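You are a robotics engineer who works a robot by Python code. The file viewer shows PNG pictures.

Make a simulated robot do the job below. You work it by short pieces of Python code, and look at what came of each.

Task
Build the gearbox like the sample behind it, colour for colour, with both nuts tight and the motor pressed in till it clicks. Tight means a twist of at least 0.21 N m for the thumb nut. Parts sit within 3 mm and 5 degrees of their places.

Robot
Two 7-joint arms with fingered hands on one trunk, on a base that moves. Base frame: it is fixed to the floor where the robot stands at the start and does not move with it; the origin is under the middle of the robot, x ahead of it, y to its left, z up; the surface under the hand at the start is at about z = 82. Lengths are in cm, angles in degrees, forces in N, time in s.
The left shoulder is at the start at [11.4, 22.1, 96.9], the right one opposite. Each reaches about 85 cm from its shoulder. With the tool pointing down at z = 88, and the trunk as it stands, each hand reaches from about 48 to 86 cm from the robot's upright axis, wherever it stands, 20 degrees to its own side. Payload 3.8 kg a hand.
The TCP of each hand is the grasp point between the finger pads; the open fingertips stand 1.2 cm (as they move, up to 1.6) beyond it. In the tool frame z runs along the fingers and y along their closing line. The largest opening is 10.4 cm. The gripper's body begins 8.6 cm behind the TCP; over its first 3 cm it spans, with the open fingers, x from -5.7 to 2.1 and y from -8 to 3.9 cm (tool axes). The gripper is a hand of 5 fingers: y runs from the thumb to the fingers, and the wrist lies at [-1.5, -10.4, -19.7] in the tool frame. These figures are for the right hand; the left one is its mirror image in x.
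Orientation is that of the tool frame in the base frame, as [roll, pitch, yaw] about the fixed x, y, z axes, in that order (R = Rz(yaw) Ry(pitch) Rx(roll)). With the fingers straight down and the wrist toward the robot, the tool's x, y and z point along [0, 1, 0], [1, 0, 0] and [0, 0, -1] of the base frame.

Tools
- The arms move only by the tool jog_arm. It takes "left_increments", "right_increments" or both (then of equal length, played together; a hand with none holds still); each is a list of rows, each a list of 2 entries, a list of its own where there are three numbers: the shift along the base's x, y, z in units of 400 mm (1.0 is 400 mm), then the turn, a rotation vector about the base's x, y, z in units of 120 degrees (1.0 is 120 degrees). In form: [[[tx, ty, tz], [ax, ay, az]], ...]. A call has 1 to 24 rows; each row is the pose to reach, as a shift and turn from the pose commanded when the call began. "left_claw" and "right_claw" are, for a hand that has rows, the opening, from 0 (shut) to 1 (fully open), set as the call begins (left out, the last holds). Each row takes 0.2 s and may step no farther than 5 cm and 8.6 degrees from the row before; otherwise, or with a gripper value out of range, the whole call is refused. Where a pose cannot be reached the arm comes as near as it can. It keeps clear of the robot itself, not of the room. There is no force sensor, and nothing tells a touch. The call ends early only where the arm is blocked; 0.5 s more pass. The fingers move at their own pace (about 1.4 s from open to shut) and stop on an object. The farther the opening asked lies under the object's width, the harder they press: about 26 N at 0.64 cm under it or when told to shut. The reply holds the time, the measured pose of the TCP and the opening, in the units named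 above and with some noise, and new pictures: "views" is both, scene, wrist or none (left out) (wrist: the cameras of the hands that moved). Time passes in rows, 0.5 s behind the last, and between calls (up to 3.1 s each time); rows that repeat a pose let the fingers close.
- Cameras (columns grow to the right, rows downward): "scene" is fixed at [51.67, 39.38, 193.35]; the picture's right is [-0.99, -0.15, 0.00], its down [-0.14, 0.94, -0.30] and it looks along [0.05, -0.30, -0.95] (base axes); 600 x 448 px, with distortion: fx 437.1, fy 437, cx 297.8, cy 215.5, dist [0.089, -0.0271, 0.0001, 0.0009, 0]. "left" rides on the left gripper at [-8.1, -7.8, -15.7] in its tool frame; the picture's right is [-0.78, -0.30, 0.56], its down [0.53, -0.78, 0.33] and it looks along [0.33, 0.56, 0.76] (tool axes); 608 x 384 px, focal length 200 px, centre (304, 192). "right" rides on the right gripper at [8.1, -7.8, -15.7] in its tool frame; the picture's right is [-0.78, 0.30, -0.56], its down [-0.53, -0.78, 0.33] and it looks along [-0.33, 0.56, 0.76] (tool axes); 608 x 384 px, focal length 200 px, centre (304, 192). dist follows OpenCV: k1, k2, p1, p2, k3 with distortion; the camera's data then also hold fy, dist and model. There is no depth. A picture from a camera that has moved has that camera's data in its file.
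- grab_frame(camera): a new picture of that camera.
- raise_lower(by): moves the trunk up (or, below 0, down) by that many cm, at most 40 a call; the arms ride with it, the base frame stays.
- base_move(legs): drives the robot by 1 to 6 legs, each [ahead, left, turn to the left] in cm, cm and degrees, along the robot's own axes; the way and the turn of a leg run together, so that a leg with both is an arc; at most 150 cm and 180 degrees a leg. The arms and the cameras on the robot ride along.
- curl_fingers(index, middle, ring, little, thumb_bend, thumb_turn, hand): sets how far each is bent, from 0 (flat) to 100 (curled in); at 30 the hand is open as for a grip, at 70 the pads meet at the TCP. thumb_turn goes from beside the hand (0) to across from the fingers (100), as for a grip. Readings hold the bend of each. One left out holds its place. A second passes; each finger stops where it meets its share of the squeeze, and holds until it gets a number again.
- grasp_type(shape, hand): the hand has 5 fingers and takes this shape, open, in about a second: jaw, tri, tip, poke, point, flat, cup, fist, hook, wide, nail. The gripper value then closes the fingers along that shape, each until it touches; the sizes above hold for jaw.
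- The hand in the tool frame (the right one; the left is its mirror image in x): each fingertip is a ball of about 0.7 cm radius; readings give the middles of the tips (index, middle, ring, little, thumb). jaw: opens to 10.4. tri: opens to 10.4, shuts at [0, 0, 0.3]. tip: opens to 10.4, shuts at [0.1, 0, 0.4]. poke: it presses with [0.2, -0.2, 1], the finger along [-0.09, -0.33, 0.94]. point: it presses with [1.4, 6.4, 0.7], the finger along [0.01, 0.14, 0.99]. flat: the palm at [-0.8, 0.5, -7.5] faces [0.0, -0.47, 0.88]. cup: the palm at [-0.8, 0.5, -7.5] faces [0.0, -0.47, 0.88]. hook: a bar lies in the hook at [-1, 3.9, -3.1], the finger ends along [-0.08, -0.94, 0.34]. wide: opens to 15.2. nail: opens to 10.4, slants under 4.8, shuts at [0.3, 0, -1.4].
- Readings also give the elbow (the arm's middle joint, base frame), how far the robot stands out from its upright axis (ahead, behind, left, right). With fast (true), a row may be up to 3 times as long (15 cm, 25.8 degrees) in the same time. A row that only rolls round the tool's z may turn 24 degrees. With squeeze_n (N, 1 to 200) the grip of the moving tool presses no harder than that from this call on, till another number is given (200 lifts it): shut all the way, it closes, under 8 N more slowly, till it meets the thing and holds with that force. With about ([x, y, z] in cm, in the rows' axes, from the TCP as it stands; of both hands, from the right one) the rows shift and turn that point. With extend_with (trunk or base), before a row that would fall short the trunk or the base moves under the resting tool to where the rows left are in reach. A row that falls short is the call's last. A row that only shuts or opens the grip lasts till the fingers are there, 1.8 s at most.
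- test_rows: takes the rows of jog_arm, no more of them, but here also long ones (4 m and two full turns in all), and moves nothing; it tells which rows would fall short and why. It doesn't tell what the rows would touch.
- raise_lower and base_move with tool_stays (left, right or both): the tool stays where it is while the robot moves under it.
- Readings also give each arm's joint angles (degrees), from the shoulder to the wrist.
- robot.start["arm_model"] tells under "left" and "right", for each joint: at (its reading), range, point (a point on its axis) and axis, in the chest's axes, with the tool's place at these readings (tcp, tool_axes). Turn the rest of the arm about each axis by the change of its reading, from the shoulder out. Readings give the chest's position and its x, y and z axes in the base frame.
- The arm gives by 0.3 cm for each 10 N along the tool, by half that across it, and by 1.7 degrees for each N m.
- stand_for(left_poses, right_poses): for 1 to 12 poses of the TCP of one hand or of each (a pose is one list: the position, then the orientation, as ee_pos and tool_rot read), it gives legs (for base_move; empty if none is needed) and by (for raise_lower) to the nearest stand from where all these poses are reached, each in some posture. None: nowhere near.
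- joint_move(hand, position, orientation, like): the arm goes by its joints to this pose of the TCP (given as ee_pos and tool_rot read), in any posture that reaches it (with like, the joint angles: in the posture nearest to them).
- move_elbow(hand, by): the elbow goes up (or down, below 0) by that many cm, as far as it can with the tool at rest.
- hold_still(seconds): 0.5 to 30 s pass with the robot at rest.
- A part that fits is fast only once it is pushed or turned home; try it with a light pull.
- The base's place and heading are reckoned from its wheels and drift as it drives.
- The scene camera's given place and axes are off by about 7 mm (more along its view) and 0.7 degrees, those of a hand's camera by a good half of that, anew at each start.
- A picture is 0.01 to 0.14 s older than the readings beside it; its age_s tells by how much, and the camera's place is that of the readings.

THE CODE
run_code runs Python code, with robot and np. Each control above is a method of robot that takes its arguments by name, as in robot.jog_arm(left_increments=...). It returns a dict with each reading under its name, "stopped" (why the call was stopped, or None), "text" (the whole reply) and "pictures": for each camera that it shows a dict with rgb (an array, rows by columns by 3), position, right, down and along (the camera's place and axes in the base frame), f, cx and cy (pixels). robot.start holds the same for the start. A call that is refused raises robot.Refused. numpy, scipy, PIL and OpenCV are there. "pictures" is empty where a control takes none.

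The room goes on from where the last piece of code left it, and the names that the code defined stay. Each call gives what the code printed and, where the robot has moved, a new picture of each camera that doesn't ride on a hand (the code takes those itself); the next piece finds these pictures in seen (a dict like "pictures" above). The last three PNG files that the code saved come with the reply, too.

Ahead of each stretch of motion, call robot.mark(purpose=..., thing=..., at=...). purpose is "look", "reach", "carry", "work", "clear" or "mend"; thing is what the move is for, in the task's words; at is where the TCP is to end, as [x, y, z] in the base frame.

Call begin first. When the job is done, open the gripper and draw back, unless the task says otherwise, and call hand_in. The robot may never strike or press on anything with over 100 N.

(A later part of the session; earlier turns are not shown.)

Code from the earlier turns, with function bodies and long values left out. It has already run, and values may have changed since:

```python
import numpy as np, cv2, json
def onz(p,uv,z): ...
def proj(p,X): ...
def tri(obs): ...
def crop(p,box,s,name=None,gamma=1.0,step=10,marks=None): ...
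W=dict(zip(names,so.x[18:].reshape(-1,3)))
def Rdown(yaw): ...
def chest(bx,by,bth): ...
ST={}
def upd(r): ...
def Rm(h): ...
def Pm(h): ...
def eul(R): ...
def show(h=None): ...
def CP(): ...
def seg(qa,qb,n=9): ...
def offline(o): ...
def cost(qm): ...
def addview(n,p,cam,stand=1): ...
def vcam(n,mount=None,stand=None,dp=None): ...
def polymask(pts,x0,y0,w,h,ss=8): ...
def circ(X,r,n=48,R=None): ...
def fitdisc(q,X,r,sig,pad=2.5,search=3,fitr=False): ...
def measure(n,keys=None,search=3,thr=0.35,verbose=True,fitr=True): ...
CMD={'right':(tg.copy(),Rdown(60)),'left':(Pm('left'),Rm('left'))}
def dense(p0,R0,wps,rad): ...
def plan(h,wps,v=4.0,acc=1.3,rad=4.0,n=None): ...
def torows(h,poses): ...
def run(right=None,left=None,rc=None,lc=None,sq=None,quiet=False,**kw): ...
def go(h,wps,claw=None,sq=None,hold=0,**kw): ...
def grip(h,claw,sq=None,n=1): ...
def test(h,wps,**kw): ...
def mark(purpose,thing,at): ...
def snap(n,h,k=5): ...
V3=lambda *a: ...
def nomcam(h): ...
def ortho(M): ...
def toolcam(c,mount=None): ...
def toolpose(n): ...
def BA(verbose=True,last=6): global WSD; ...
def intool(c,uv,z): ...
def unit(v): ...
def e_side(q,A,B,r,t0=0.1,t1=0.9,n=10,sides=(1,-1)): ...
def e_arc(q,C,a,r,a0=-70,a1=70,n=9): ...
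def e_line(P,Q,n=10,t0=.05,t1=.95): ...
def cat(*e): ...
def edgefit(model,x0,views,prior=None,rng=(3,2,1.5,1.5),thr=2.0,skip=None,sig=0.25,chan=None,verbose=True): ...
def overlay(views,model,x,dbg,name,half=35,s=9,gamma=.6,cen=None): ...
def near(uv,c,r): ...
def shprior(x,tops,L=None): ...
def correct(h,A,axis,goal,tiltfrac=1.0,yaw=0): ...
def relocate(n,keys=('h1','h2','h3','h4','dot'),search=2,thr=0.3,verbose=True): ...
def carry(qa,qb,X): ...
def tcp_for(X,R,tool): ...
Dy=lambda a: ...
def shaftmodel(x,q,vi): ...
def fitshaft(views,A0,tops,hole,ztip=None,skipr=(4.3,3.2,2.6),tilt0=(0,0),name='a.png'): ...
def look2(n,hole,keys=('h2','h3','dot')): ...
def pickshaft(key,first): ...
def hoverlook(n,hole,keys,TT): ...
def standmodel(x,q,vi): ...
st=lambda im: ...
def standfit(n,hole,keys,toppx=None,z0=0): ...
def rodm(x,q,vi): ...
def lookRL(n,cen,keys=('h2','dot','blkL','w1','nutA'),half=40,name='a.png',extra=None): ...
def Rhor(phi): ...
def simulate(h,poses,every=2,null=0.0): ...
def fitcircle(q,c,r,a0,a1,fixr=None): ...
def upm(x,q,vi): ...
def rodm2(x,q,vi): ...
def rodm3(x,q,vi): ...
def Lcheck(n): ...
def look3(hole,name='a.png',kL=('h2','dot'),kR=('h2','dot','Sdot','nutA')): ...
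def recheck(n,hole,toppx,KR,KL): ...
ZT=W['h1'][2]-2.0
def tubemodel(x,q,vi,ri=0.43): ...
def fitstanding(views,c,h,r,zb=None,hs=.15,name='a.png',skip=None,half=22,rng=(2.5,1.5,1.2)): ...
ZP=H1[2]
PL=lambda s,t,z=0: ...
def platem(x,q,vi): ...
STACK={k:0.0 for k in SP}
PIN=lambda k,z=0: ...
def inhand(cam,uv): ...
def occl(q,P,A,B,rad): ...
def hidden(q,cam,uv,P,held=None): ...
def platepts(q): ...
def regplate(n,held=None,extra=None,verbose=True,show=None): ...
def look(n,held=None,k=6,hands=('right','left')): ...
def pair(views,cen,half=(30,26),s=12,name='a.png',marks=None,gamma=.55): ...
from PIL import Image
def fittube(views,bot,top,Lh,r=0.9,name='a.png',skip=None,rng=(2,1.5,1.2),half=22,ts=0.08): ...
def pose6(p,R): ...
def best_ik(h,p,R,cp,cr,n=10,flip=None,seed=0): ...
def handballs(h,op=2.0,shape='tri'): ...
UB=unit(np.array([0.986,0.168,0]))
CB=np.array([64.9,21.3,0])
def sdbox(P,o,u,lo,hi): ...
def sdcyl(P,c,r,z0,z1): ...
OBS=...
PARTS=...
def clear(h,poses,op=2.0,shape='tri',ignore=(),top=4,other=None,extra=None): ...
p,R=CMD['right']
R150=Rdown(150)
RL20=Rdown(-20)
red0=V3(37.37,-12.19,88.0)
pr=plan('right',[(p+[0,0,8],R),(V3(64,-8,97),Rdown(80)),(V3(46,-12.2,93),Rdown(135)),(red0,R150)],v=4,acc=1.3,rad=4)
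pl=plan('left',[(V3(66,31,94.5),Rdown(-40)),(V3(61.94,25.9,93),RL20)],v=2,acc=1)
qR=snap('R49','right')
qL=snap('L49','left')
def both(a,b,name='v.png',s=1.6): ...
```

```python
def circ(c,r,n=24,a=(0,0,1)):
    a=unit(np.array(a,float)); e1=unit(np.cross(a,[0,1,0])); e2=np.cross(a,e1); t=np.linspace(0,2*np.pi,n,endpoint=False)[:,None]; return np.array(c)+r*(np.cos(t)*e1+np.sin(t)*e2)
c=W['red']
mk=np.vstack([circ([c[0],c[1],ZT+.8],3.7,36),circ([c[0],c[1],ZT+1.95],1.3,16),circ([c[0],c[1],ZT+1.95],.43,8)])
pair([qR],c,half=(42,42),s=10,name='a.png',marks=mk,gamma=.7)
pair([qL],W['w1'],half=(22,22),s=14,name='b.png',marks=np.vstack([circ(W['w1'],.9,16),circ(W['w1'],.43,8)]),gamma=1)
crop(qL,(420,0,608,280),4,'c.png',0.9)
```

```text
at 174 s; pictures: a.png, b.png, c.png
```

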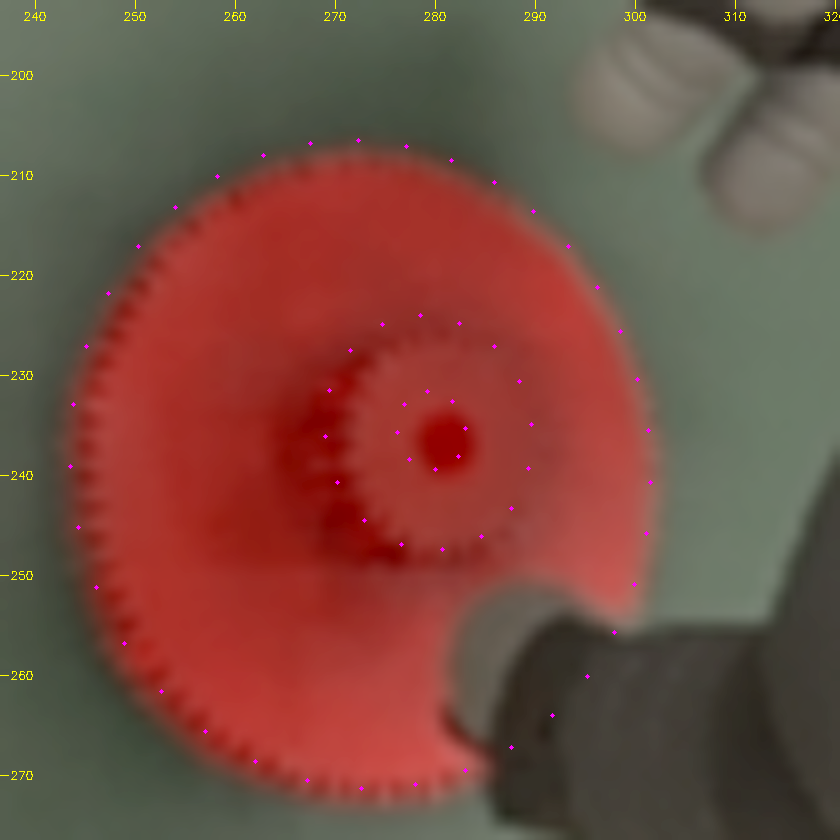

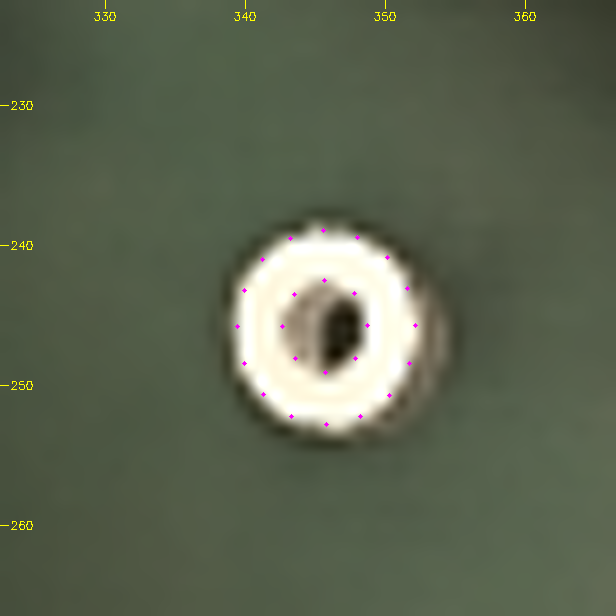

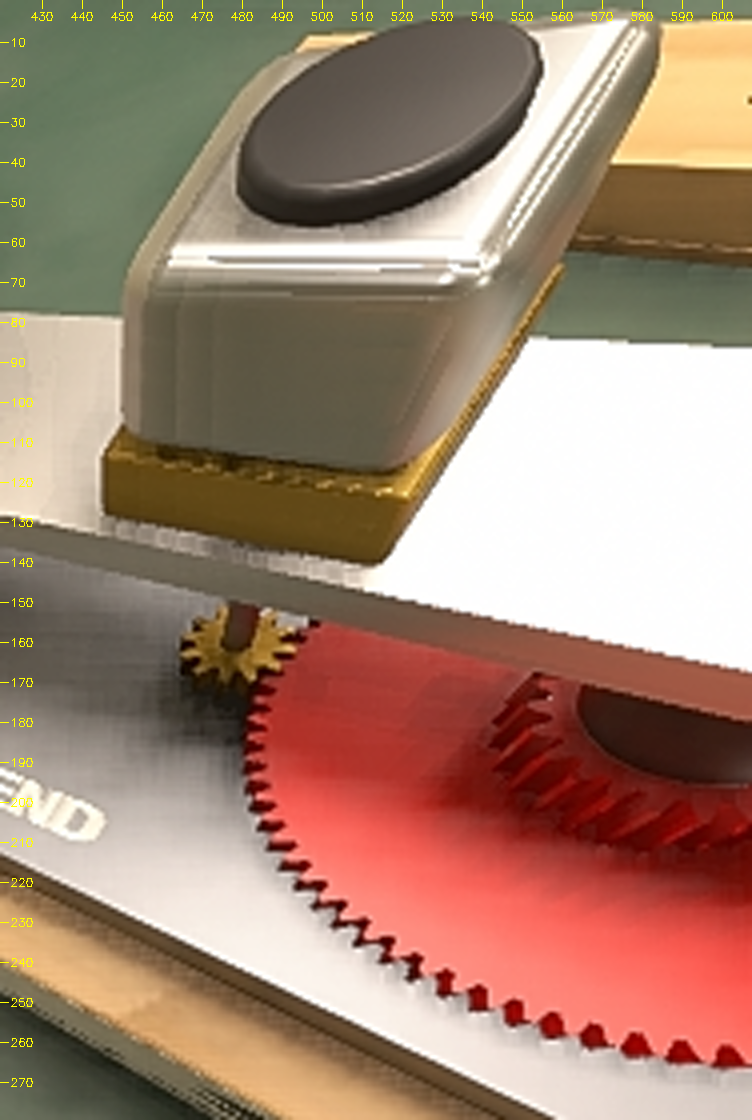

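```python
GD=dict(rw=3.68,hw=0.8,rp=1.3,H=1.95,ri=0.42)
def gearmodel(x,q,vi):
    A=x[:3]; a=unit([x[3],x[4],1]); g=dict(GD)
    if len(x)>5: g.update(rw=x[5],hw=x[6],rp=x[7],H=x[8])
    return cat(e_arc(q,A+a*g['hw'],a,g['rw'],95,265,24),e_arc(q,A,a,g['rw'],-80,80,20),e_arc(q,A+a*g['H'],a,g['ri'],0,330,12),e_arc(q,A+a*g['H'],a,g['rp'],-80,80,8))
def fingerskip(hs=('right','left'),op=None):
    def sk(q,vi,uv,P):
        hid=np.zeros(len(P),bool)
        for h in hs:
            p,R=CMD[h]; B=handballs(h,ST[h+'_opening'],ST[h+'_shape'])[:-8]; C=p+B[:,:3]@R.T
            o=q['position']; d=P-o; Ln=np.linalg.norm(d,axis=1); d=d/Ln[:,None]
            t=(C-o)@d.T; dist=np.linalg.norm((C-o)[:,None]-t[...,None]*d[None],axis=2)
            hid|=((dist<B[:,3][:,None]+0.12)&(t<Ln[None]+0.3)&(t>3)).any(0)
        return hid
    return sk
x,sd,dbg=edgefit(gearmodel,np.r_[c[0],c[1],ZT,0,0,3.68,.8,1.3,1.95],[qR],prior=lambda x:np.r_[(x[2]-ZT)/.05,x[3:5]/.002,(x[5]-3.68)/.1,(x[6]-.8)/.1,(x[7]-1.3)/.1,(x[8]-1.95)/.1],thr=1,skip=fingerskip(('right',)))
overlay([qR],gearmodel,x,dbg,'a.png',half=42,s=10)
gx=x
print(qR['position'],toolpose('R49')[0],CMD['right'][0])
print(toolpose('L49')[0],CMD['left'][0])
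xw=fitstanding([qL],W['w1'],0.85,0.9,name='b.png',half=16)
```

```text
fit [37.467, -11.88, 81.897, 0.001, 0.0, 3.756, 0.346, 1.188, 1.635] sd [0.013, 0.043, 0.052, 0.002, 0.002, 0.023, 0.083, 0.021, 0.072] n [56] med 0.19 px
[ 40.13 -23.06 103.99] [ 37.37 -12.04  87.98] [ 37.37 -12.19  88.  ]
[61.86 25.91 93.13] [61.94 25.9  93.  ]
fit [61.982, 25.944, 81.907, -0.0, -0.0, 0.748, 0.909] sd [0.025, 0.015, 0.02, 0.002, 0.002, 0.068, 0.008] n [47] med 0.09 px
at 174 s; pictures: a.png, b.png
```

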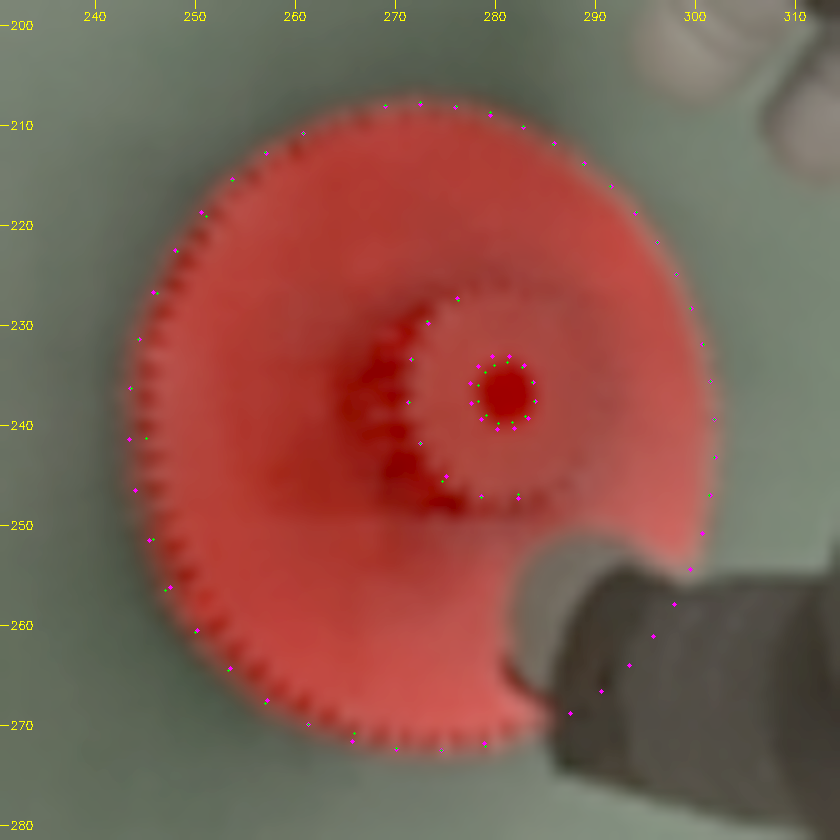

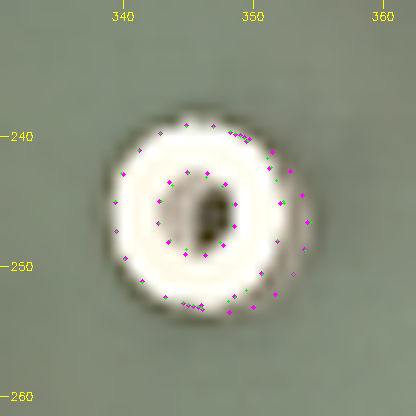

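```python
hr=onz(qR,np.array([281.0,236.9]),ZT+1.9); print(hr)
dR=toolpose('R49')[0]-CMD['right'][0]; dL=toolpose('L49')[0]-CMD['left'][0]; print(dR,dL)
tr=V3(hr[0],hr[1],83.8)-R150@V3(0,0.1,0)-dR*[.7,.7,0]
tl=V3(61.96,25.93,82.88)-RL20@V3(0,0.1,0)-dL*[.7,.7,0]
pr=plan('right',[(tr,R150)],v=1.2,acc=.5); pl=plan('left',[(tl,RL20)],v=1.8,acc=.5)
print(len(pr),len(pl))
mark('reach','red gear (right hand), white spacer (left hand)',tr)
run(right=pr,left=pl,lc=0.32)
qR=snap('R50','right'); qL=snap('L50','left')
pair([qR],hr,half=(42,42),s=7,name='a.png',marks=hr[None],gamma=.7)
pair([qL],W['w1'],half=(36,36),s=9,name='b.png',marks=circ(W['w1'],.9,16),gamma=.8)
print(ST['left_fingertips'],ST['right_fingertips'])
```

```text
[ 37.52 -12.01  83.81]
[-0.    0.15 -0.02] [-0.08  0.01  0.13]
6 10
right n 10 at [ 37.6  -12.32  83.94] err [-0.01 -0.15  0.14] [-0.14 -0.04  0.  ] open 4.38 q [ 87.  76. -51. 135. 134. -98. -76.] elb [ 32. -44.  95.]
left n 10 at [61.91 26.   83.16] err [-0.01  0.04  0.28] [-0.13 -0.06  0.3 ] open 3.48 q [ 96.  55. -64. 110.  72. -72.  25.] elb [28. 51. 94.]
[[-0.91, 2.36, 0.41], [0.88, 2.38, 0.46], [2.48, -0.74, -5.49], [3.72, -0.77, -6.14], [0.03, -2.42, 0.23]] [[0.84, 2.79, 0.44], [-0.8, 2.9, 0.27], [-2.47, -0.74, -5.53], [-3.7, -0.79, -6.14], [-0.05, -3.03, 0.3]]
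at 177 s; pictures: scene, a.png, b.png
```

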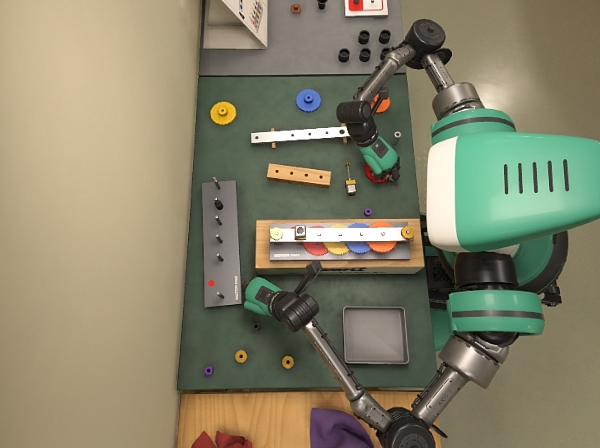

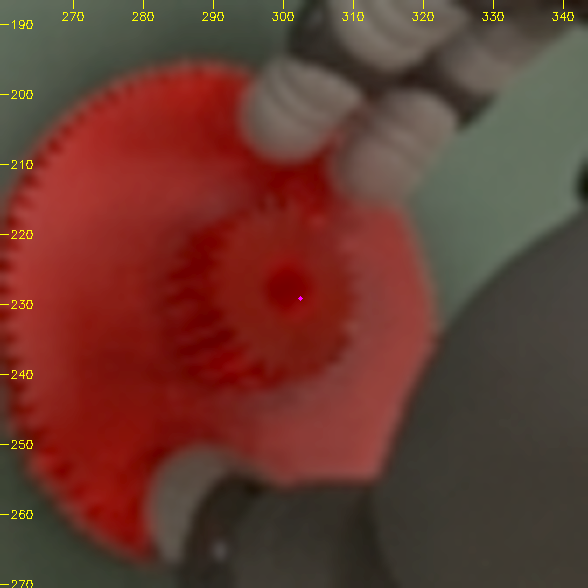

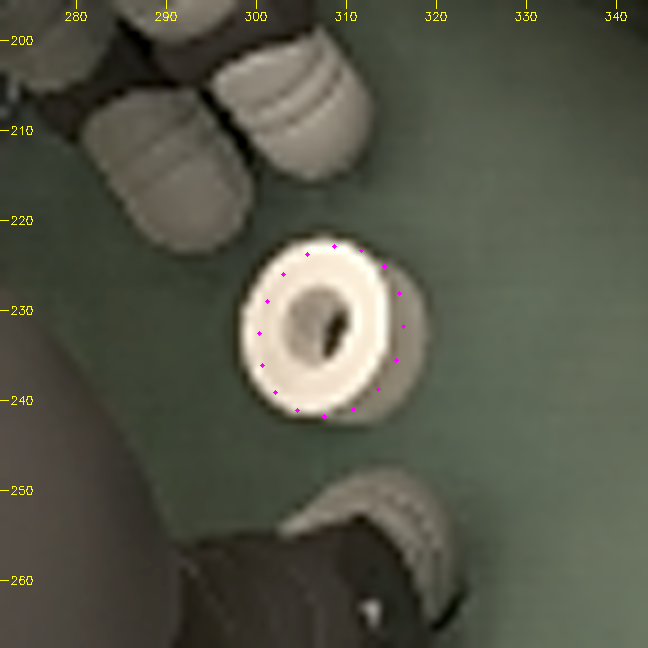

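```python
print(toolpose('L50')[0],CMD['left'][0],toolpose('R50')[0],CMD['right'][0])
for z in (0.0,0.2,0.4): print(z,intool('L',np.array([306.7,231.6]),z),intool('R',np.array([300.8,227.8]),z))
print(tri([(vcam('L49'),np.array([345.8,245.8])),(qL,np.array([306.7,231.6]))]))
print(tri([(vcam('R49'),np.array([281.0,236.9])),(qR,np.array([300.8,227.8]))]))
```

```text
[62.04 26.1  83.25] [61.92 25.96 82.88] [ 37.46 -12.26  83.93] [ 37.61 -12.17  83.8 ]
0.0 [-0.34 -0.12  0.  ] [0.03 0.05 0.  ]
0.2 [-0.24 -0.03  0.2 ] [-0.07  0.15  0.2 ]
0.4 [-0.14  0.07  0.4 ] [-0.17  0.25  0.4 ]
(array([61.65, 25.74, 83.51]), [array([ 0., -0.]), array([-0.,  0.])])
(array([ 37.34, -11.64,  83.07]), [array([-0.3, -0.7]), array([0.4, 0.8])])
at 177 s; pictures: none, as the robot has not moved
```

```python
run(right=[CMD['right']],left=[(CMD['left'][0]+[0,0,.08],RL20)],rc=0,lc=0,sq=8)
print(ST['left_fingertips'],ST['right_fingertips'],ST['left_opening'],ST['right_opening'])
qR=snap('R51','right',3); qL=snap('L51','left',3)
Image.fromarray(np.hstack([crop(qR,(260,190,340,270),7,None,.7),crop(qL,(268,190,348,270),7,None,.8)])).save('a.png')
```

```text
right n 1 at [ 37.6  -12.34  83.95] err [-0.01 -0.17  0.15] [-0.29 -0.3   0.  ] open 2.26 q [ 87.  76. -51. 135. 133. -98. -76.] elb [ 32. -44.  95.]
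left n 1 at [61.87 26.05 83.17] err [-0.05  0.09  0.21] [-0.09  0.03  0.3 ] open 2.3 q [ 97.  55. -64. 110.  72. -72.  25.] elb [28. 51. 94.]
[[-0.89, 1.48, 0.36], [0.9, 1.52, 0.44], [2.48, -0.74, -5.49], [3.72, -0.77, -6.14], [0.04, -2.2, 0.28]] [[0.88, 1.68, 0.33], [-0.77, 1.84, 0.45], [-2.47, -0.74, -5.53], [-3.7, -0.79, -6.14], [-0.04, -2.23, 0.42]] 2.3 2.26
at 179 s; pictures: scene, a.png
```

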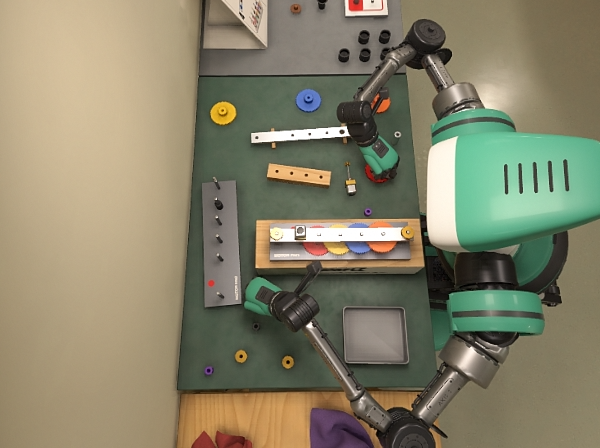

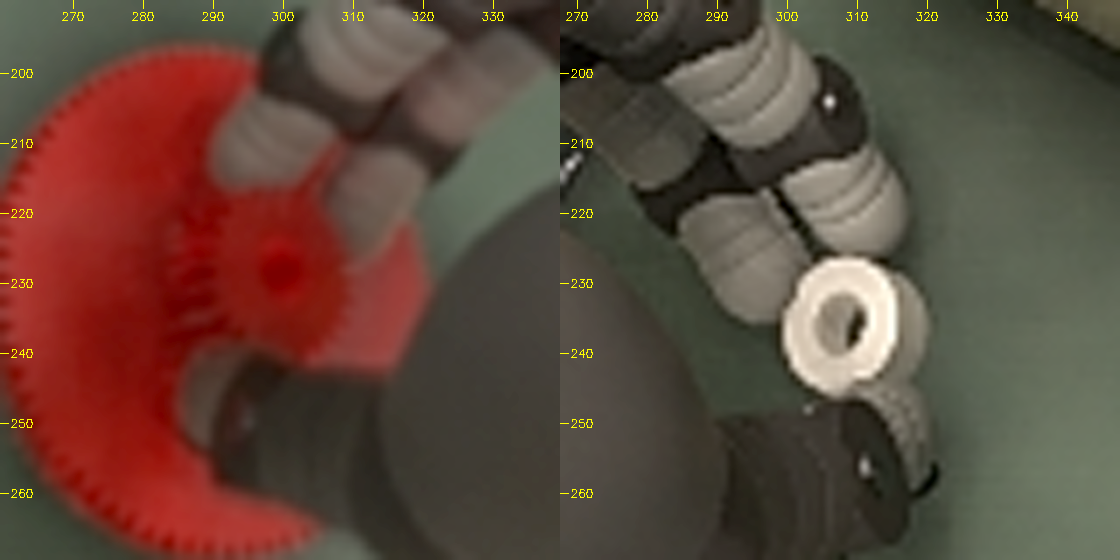

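```python
r=robot.grab_frame(camera='left'); print([k for k in r]); 
if 'left_fingertips' in r: upd(r); print(ST['left_fingertips'],ST['right_fingertips'],ST['left_opening'],ST['right_opening'],ST['time_s'])
qR=snap('R51','right',3); qL=snap('L51','left',3)
Image.fromarray(np.hstack([crop(qR,(260,190,340,270),7,None,.7,marks=proj(toolcam('R'),np.array(ST['right_fingertips']))),crop(qL,(268,190,348,270),7,None,.8,marks=proj(toolcam('L'),np.array(ST['left_fingertips'])))])).save('a.png')
```

```text
['stopped', 'text', 'taken', 'pictures']
at 179 s; pictures: a.png
```

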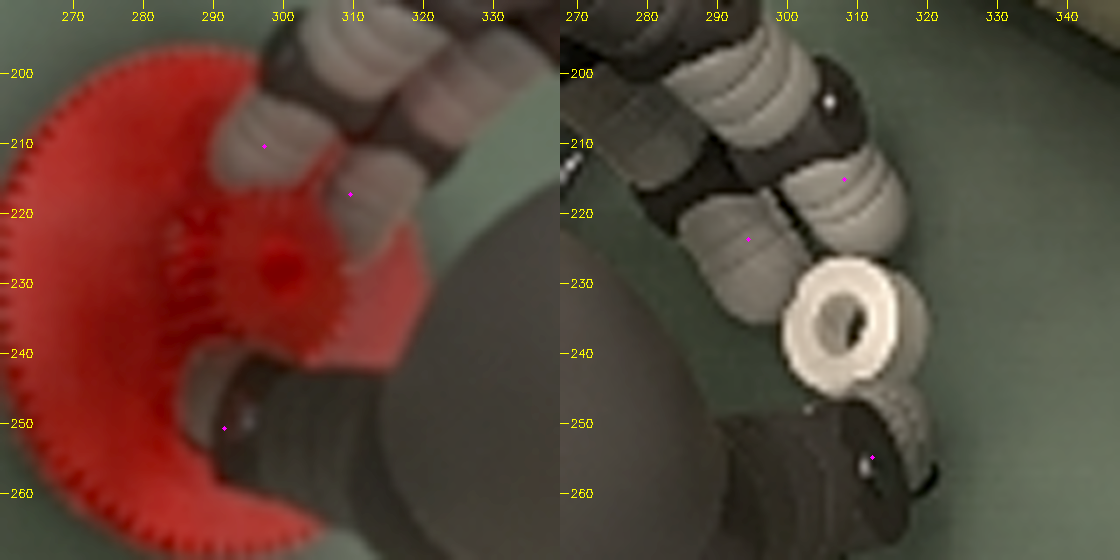

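```python
mark('carry','white spacer (left hand), red gear (right hand)',PIN('h2',8))
pr=plan('right',[(CMD['right'][0]+[0,0,3],R150)],v=.9,acc=.3); pl=plan('left',[(CMD['left'][0]+[0,0,3],RL20)],v=.9,acc=.3)
run(right=pr,left=pl)
print(ST['left_fingertips'],ST['right_fingertips'],ST['left_opening'],ST['right_opening'])
qR=snap('R52','right',4); qL=snap('L52','left',4)
Image.fromarray(np.hstack([crop(qR,(250,185,340,275),7,None,.7,marks=proj(toolcam('R'),np.array(ST['right_fingertips']))),crop(qL,(262,185,352,275),7,None,.8,marks=proj(toolcam('L'),np.array(ST['left_fingertips'])))])).save('a.png')
```

```text
right n 7 at [ 37.59 -12.18  86.68] err [-0.02 -0.01 -0.12] [-0.19 -0.12  0.  ] open 1.35 q [  92.   74.  -51.  134.  138. -100.  -74.] elb [ 33. -44.  96.]
left n 7 at [61.83 26.04 85.97] err [-0.09  0.08  0.01] [-0.26 -0.12  0.2 ] open 0.88 q [ 99.  54. -62. 109.  74. -76.  25.] elb [29. 51. 95.]
[[-0.8, 0.68, 0.37], [1.06, 0.77, 0.44], [2.55, -0.63, -6.4], [3.59, -0.53, -6.95], [-0.04, -1.53, 0.32]] [[0.88, 1.46, 0.36], [-0.86, 1.42, 0.44], [-2.5, -0.55, -6.47], [-3.68, -0.51, -7.14], [0.01, -1.73, 0.36]] 0.88 1.35
at 181 s; pictures: scene, a.png
```

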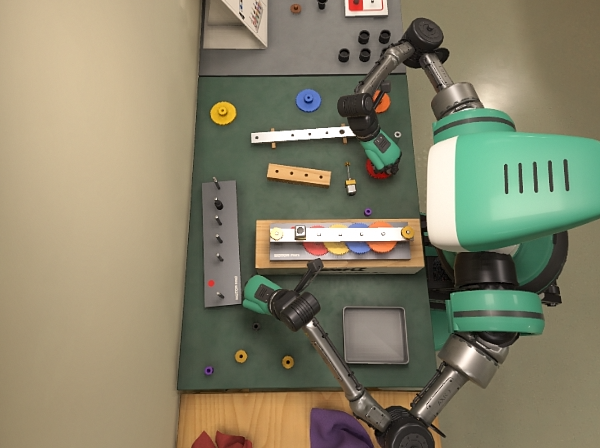

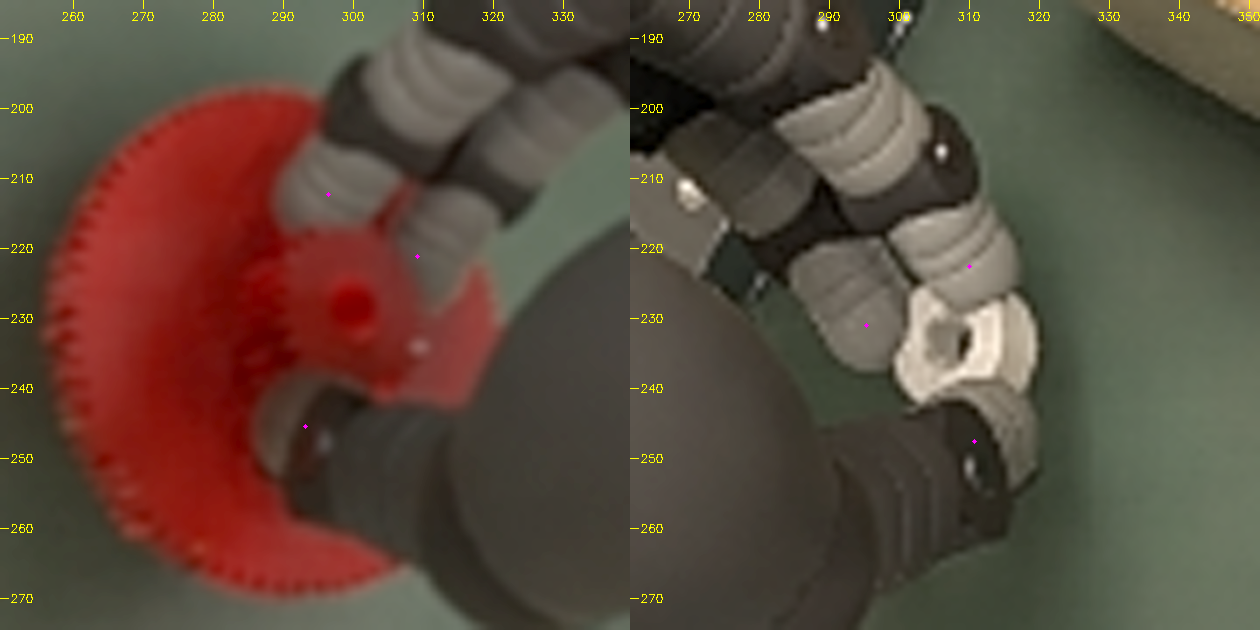

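```python
def camat(h,p,R):
    tc=toolcam(h[0].upper()); q=dict(tc); q['position']=p+R@tc['position']
    for k in ('right','down','along'): q[k]=R@tc[k]
    return q
gearballs=np.array([np.r_[3.3*np.cos(t),3.3*np.sin(t),1.5,.45] for t in np.linspace(0,2*np.pi,24,endpoint=False)])
RL25=Rdown(-25); R90=Rdown(90)
wait=V3(75,-6,89.5)
q=camat('right',wait,R90); print(proj(q,np.array([PIN(k,6.05) for k in ('h1','h2','h3','h4')])), inhand('R',proj(q,np.array([PIN(k,6.05) for k in ('h1','h2','h3','h4')]))))
hl=PIN('h2',6.05+0.9+1.3)-RL25@V3(-0.1,-0.2,0)+[.1,-.05,-.1]
pr=plan('right',[(V3(42,-12,91),Rdown(142)),(V3(60,-10,92),Rdown(110)),(wait,R90)],v=3.6,acc=1.0,rad=6)
pl=plan('left',[(V3(62.3,26,93.5),RL20),(hl+[-2,1.5,1.5],RL25),(hl,RL25)],v=2.5,acc=.8,rad=3)
print(len(pr),len(pl))
clear('right',pr,2.3,ignore=('table','red'),extra=gearballs,other=pl); clear('left',pl,1.6,ignore=('table','w1'))
clear('left',[(PIN('h2',1.1),RL25)],3.2,ignore=('table','w1','h2'))
simulate('left',pl,every=5,null=.05)
```

```text
[[345.94  91.3 ]
 [345.99 111.49]
 [346.06 134.8 ]
 [346.14 162.01]] [False False False  True]
15 14
  clear right sR 3.4 @14 [-1.0, 3.5, -3.2]; head 3.8 @1 [-1.8, -0.5, -11.5]; rack 4.0 @11 [3.3, 0.0, 1.5]; tubeR 5.7 @0 [3.3, 0.0, 1.5]
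  clear left h2 1.3 @13 [-0.0, -1.5, 0.3]; block 1.6 @0 [-1.0, 3.7, -4.0]; wall 2.5 @13 [4.7, 2.8, -8.5]; h1 2.7 @9 [1.0, 1.5, 0.4]
  clear left sbar 1.2 @0 [-8.5, -8.5, -16.7]; h3 1.4 @0 [-1.0, 3.7, -5.5]; h1 1.9 @0 [3.9, -0.5, -6.5]; wall 2.9 @0 [4.7, 2.8, -8.5]
0 [61.94 25.96 86.34] q [100.  54. -62. 109.  74. -76.  24.] err 0.0 m 35 elb [29. 51. 95.] wr [ 53.  31. 106.] cam [ 52.  21. 102.]
5 [64.55 24.11 93.51] q [109.  44. -61.  97.  78. -83.  21.] err 0.0 m 32 elb [33. 48. 98.] wr [ 55.  29. 113.] cam [ 54.  19. 109.]
10 [73.57 16.56 93.4 ] q [114.  22. -66.  69.  75. -78.  12.] err 0.0 m 37 elb [ 39.  38. 100.] wr [ 65.  22. 113.] cam [ 63.  12. 109.]
13 [75.97 14.71 92.06] q [114.  16. -67.  61.  74. -76.  10.] err 0.0 m 39 elb [ 40.  36. 100.] wr [ 67.  20. 112.] cam [ 66.  11. 108.]
at 181 s; pictures: none, as the robot has not moved
```

```python
mark('carry','white spacer (left hand), red gear (right hand)',hl)
run(right=pr,left=pl,sq=6)
print(ST['left_fingertips'],ST['right_fingertips'],ST['left_opening'],ST['right_opening'])
qR,qL=look('53',held=(PIN('h2',7),PIN('h2',8),1.2))
both(qR,qL)
pair([qR,qL],PIN('h2',7),half=(24,24),s=13,name='b.png',marks=np.array([PIN('h2',6.05),PIN('h2',0),PIN('h3',6.05),PIN('h1',6.05)]),gamma=.8)
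```

```text
right n 15 at [75.   -5.99 89.55] err [0.   0.01 0.05] [ 0.2  0.1 -0.2] open 1.45 q [111.  30. -62.  49. 104. -94. -59.] elb [ 47. -26.  98.]
left n 15 at [75.85 14.77 92.12] err [-0.12  0.06  0.06] [0.13 0.05 0.1 ] open 0.8 q [114.  17. -67.  61.  74. -76.  10.] elb [ 40.  36. 100.]
[[-0.99, 0.66, 0.27], [0.9, 0.71, 0.24], [2.5, -0.51, -6.35], [3.59, -0.63, -6.91], [0.01, -1.5, 0.2]] [[0.69, 1.5, 0.46], [-0.86, 1.42, 0.44], [-2.44, -0.42, -6.53], [-3.68, -0.51, -7.14], [0.01, -1.73, 0.36]] 0.8 1.45
R53 dp [ 0.02 -0.11  0.1  -0.03  0.01  0.17] n 118
L53 dp [ 0.06  0.01  0.05 -0.01  0.04  0.12] n 129
at 184 s; pictures: scene, v.png, b.png
```

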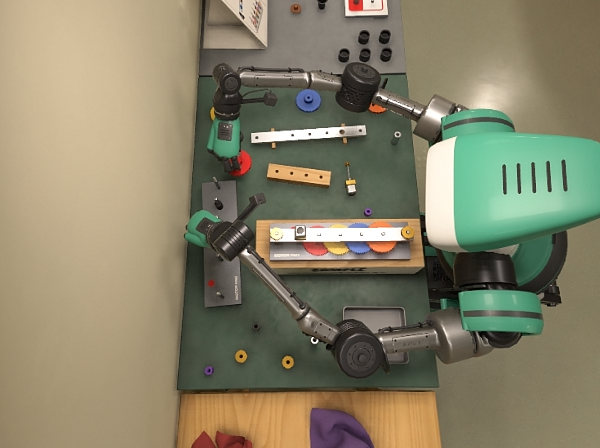

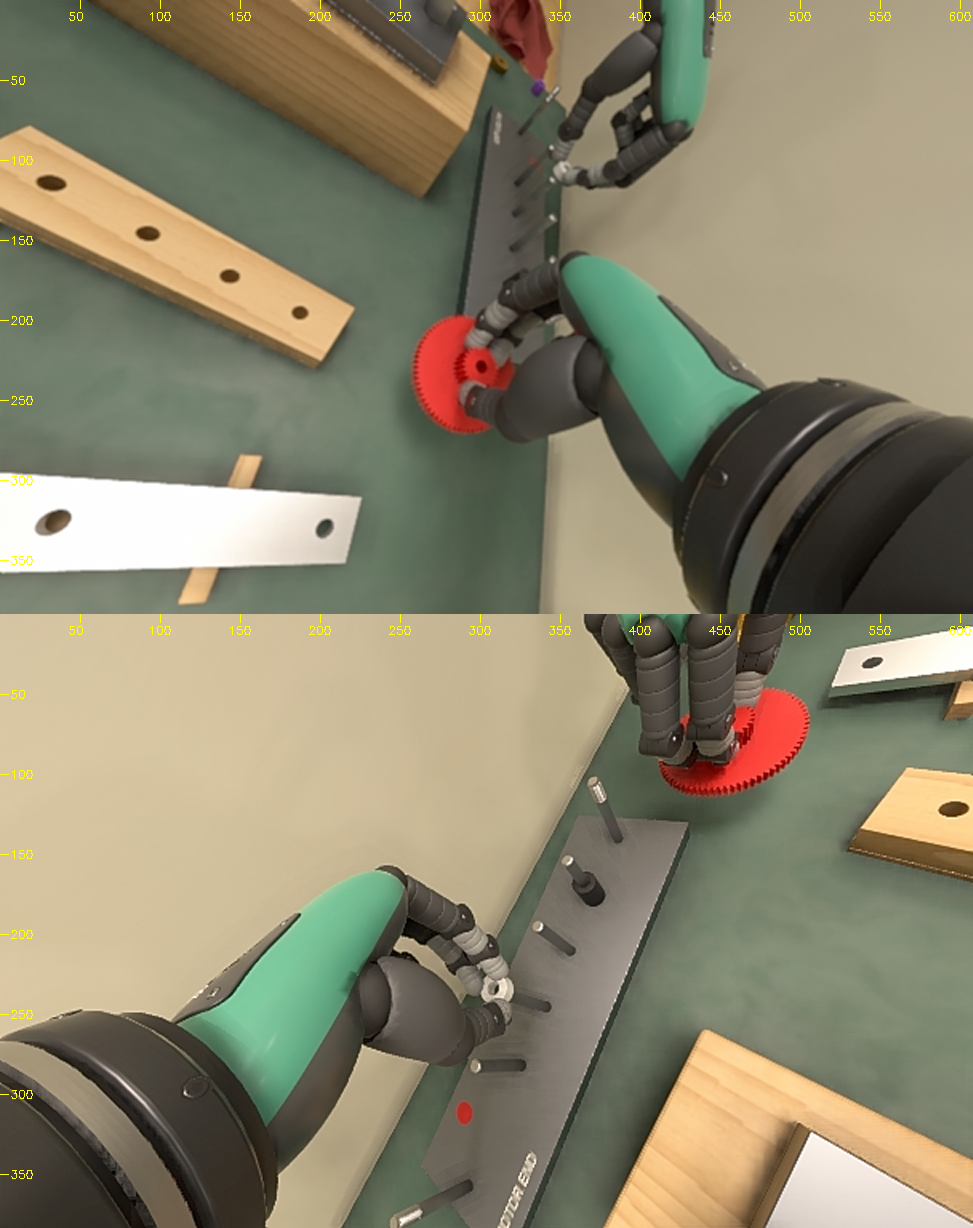

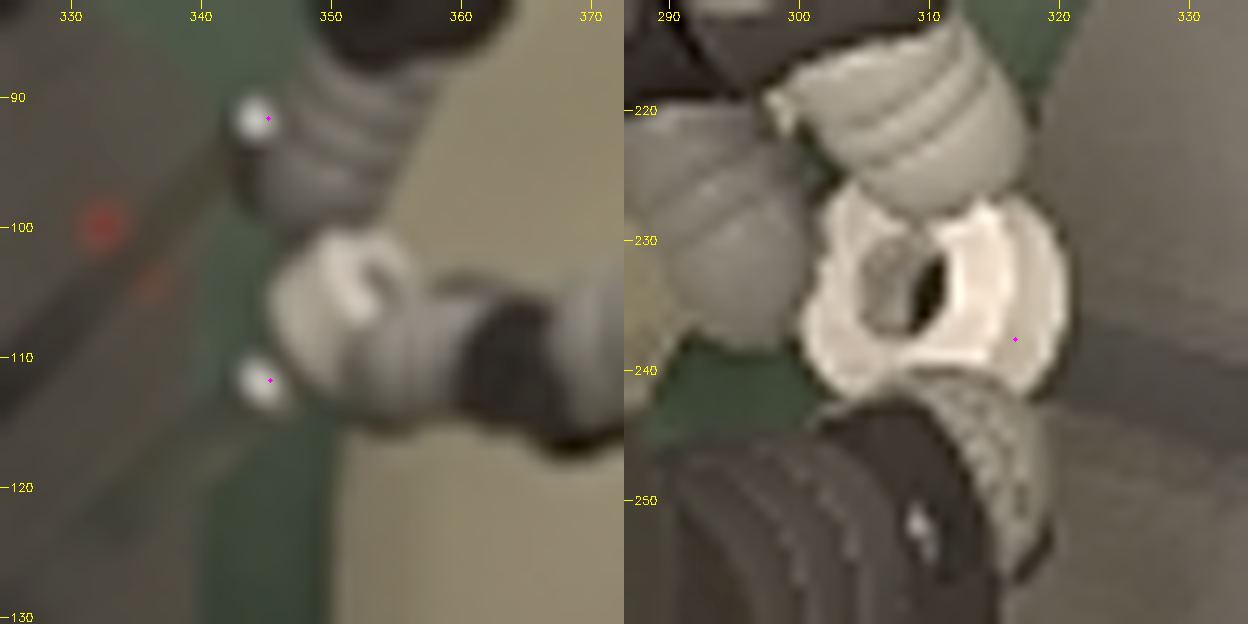

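```python
top,e=tri([(qR,np.array([353.3,104.6])),(qL,np.array([307.8,233.3]))]); print(top,e,top-PIN('h2',6.05))
x=fittube([qR,qL],top-[0,0,.85],top,0.85,skip=fingerskip(('left',)),half=16,ts=0.12)
print(x[:3]-PIN('h2',6.05))
bb=unit(W['b5']-W['b0'])
im=crop(qR,(0,270,240,384),5,None,2.5,marks=proj(qR,np.array([W['b0']+bb*s for s in (0,5.2,10)])))
Image.fromarray(im).save('c.png')
```

```text
[75.64 14.62 91.7 ] [array([0.3, 0.1]), array([0.4, 0.3])] [-0.   -0.14  1.74]
fit [75.604, 14.752, 90.903, 0.036, -0.087, 0.822, 0.915] sd [0.039, 0.027, 0.024, 0.039, 0.031, 0.025, 0.02] n [24, 23] med 0.26 px
[-0.04 -0.    0.94]
at 184 s; pictures: a.png, c.png
```

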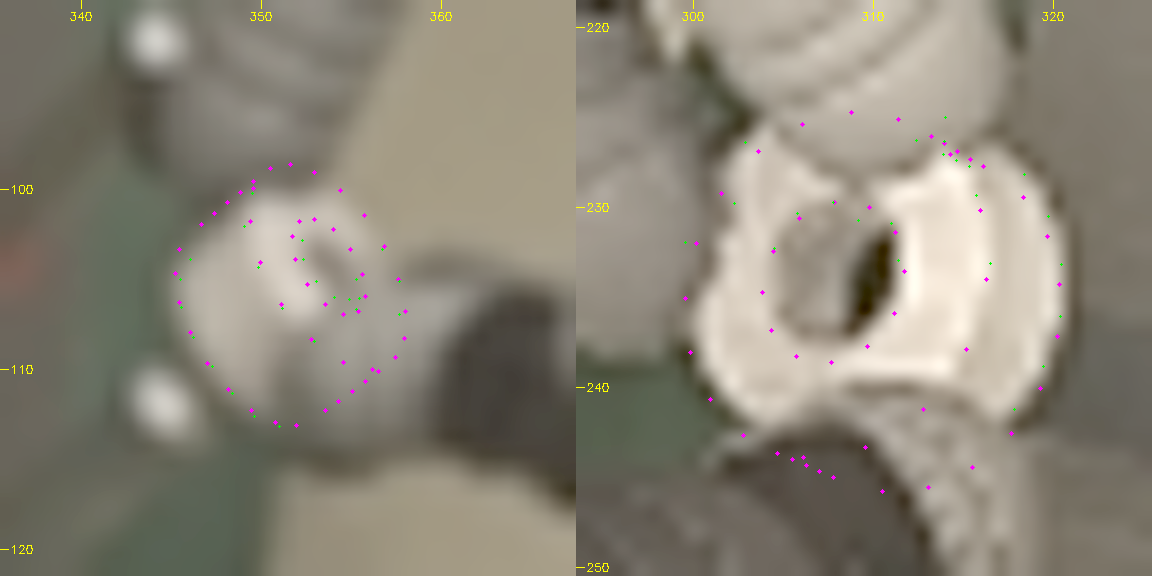

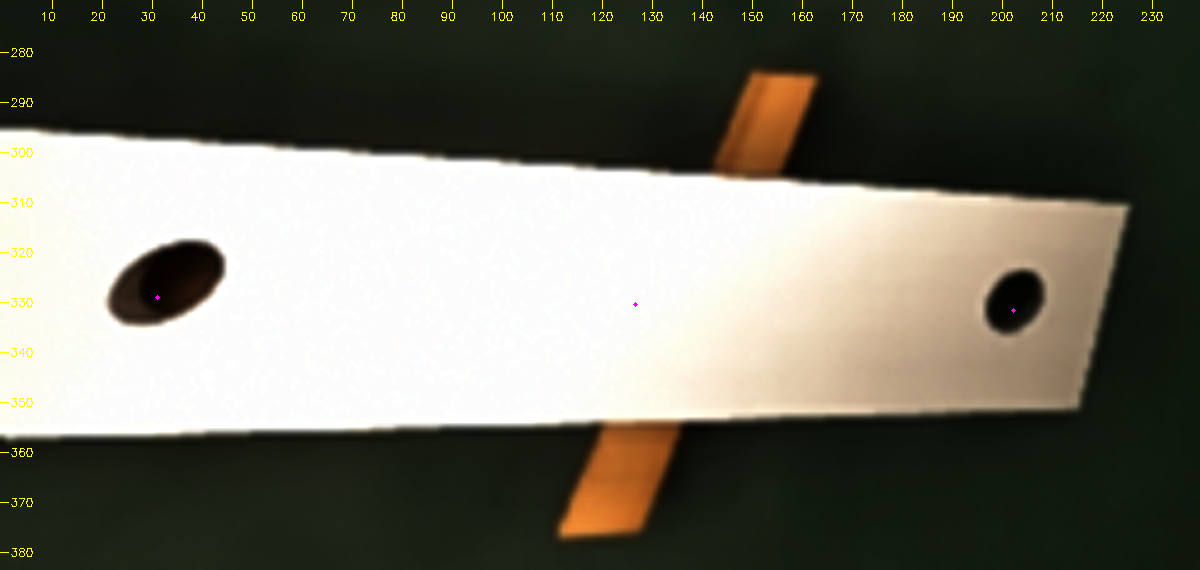

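```python
A=V3(75.62,14.70,90.89); ax=unit([0.02,-0.06,1])
p,R=correct('left',A,ax,PIN('h2',6.05+0.25),tiltfrac=0.6); print(p-CMD['left'][0])
mark('carry','white spacer',PIN('h2',1.2))
go('left',[(p,R)],v=1,acc=.4)
qR,qL=look('54',held=(PIN('h2',6.3),PIN('h2',7.2),1.2))
pair([qR,qL],PIN('h2',6.7),half=(16,16),s=19,name='b.png',marks=np.vstack([circ(PIN('h2',6.3),.9,16),circ(PIN('h2',7.13),.9,16),circ(PIN('h2',7.13),.42,10)]),gamma=.9)
```

```text
[ 0.01  0.1  -0.68]
left n 4 at [75.79 14.73 91.38] err [-0.19 -0.08  0.  ] [ 0.07 -0.04  0.22] open 0.8 q [112.  19. -66.  64.  74. -74.  11.] elb [40. 37. 99.]
R54 dp [ 0.01 -0.21  0.11 -0.15  0.06  0.09] n 105
L54 dp [ 0.02 -0.05 -0.09 -0.02 -0.01  0.26] n 122
at 185 s; pictures: scene, b.png
```

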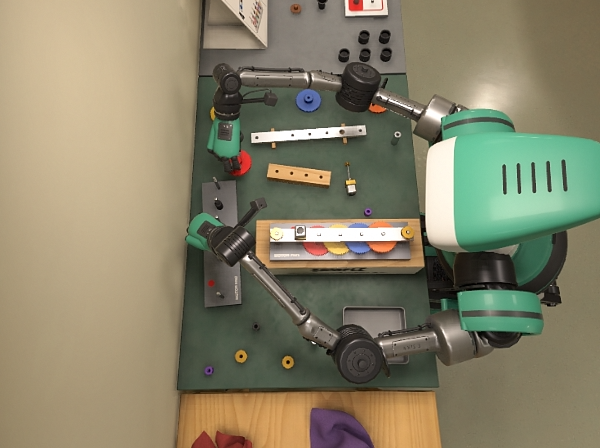

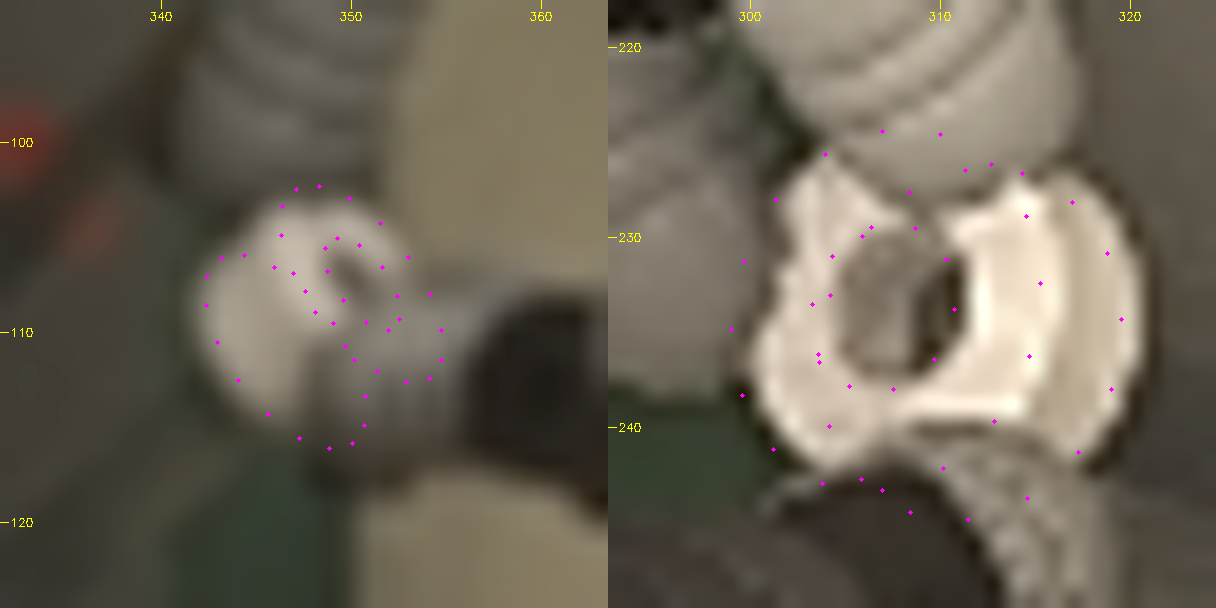

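```python
top,e=tri([(qR,np.array([350.0,107.2])),(qL,np.array([307.9,233.5]))]); print(top,e,top-PIN('h2',6.05))
x=fittube([qR,qL],top-[0,0,.83],top,0.83,skip=fingerskip(('left',)),half=16,ts=0.03,rng=(1.2,1.0))
print(x[:3]-PIN('h2',6.05))
```

```text
[75.54 14.67 91.05] [array([0.1, 0. ]), array([0.1, 0.1])] [-0.1  -0.08  1.09]
fit [75.62, 14.693, 90.197, -0.021, 0.012, 0.802, 0.929] sd [0.025, 0.021, 0.023, 0.025, 0.019, 0.024, 0.015] n [24, 23] med 0.20 px
[-0.02 -0.06  0.24]
at 185 s; pictures: a.png
```

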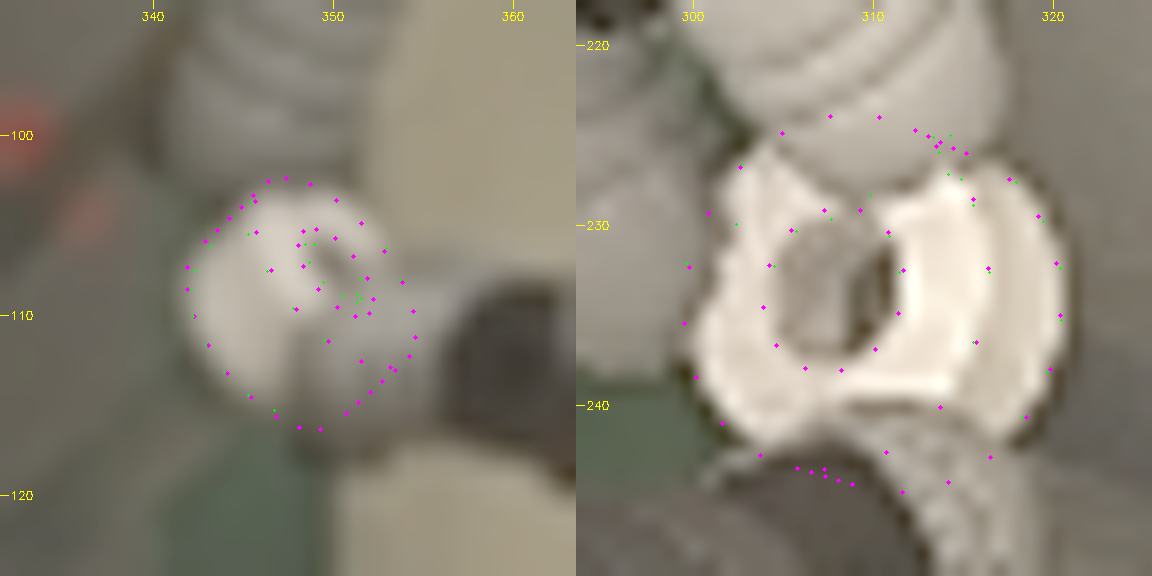

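```python
p,R=CMD['left']
go('left',[(p+[0.06,0.07,-0.1],R),(p+[0.06,0.07,-0.8],R)],v=0.35,acc=.3,rad=0.1)
qR,qL=look('55',held=(PIN('h2',5.5),PIN('h2',6.4),1.2))
pair([qR,qL],PIN('h2',5.9),half=(16,16),s=19,name='b.png',marks=np.vstack([circ(PIN('h2',5.5),.9,16),circ(PIN('h2',6.33),.9,16),circ(PIN('h2',6.33),.42,10)]),gamma=.9)
```

```text
left n 4 at [75.99 14.86 90.59] err [-0.05 -0.02  0.01] [-0.03  0.    0.22] open 0.8 q [111.  19. -66.  64.  73. -73.  11.] elb [41. 37. 98.]
R55 dp [ 0.02 -0.3   0.04 -0.29  0.07  0.07] n 95
L55 dp [ 0.    0.03 -0.03  0.12  0.02  0.14] n 120
at 186 s; pictures: scene, b.png
```

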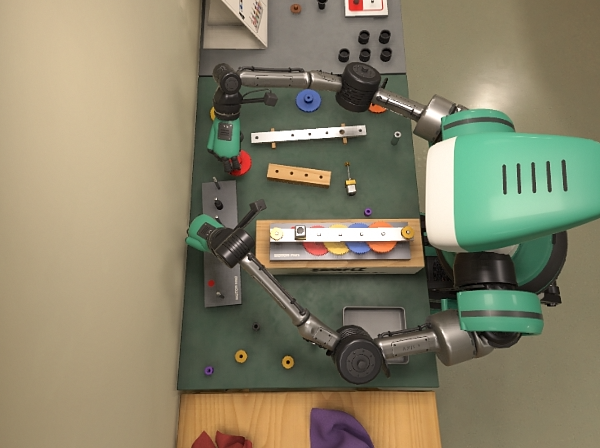

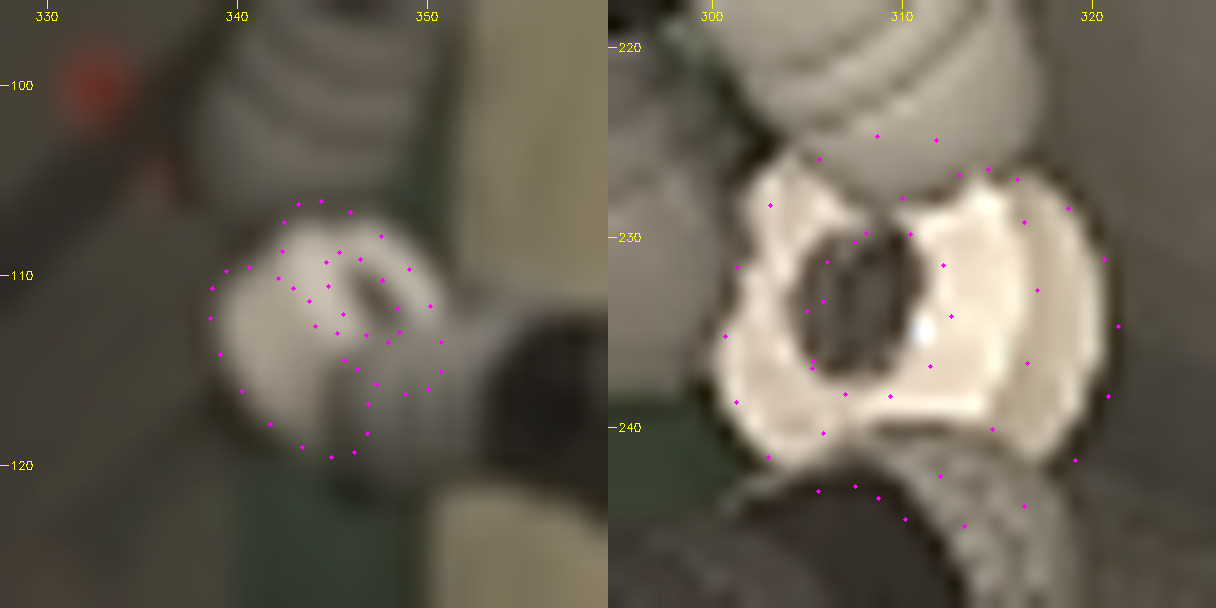

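```python
p,R=CMD['left']
go('left',[(p+[-0.03,-0.02,-5.4],R)],v=1.4,acc=.4)
qR,qL=look('56',held=(PIN('h2',0),PIN('h2',1),1.2))
pair([qR,qL],PIN('h2',0.6),half=(26,26),s=12,name='b.png',marks=np.vstack([circ(PIN('h2',0),.9,16),circ(PIN('h2',.83),.9,16)]),gamma=.8)
```

```text
left n 8 at [76.01 14.87 85.44] err [0.   0.01 0.26] [ 0.07 -0.04  0.22] open 0.81 q [106.  21. -67.  68.  70. -69.  12.] elb [40. 38. 96.]
R56 dp [-0.1  -0.05  0.03 -0.05 -0.03  0.03] n 43
L56 dp [-0.05 -0.03 -0.03  0.11 -0.03  0.04] n 100
at 188 s; pictures: scene, b.png
```

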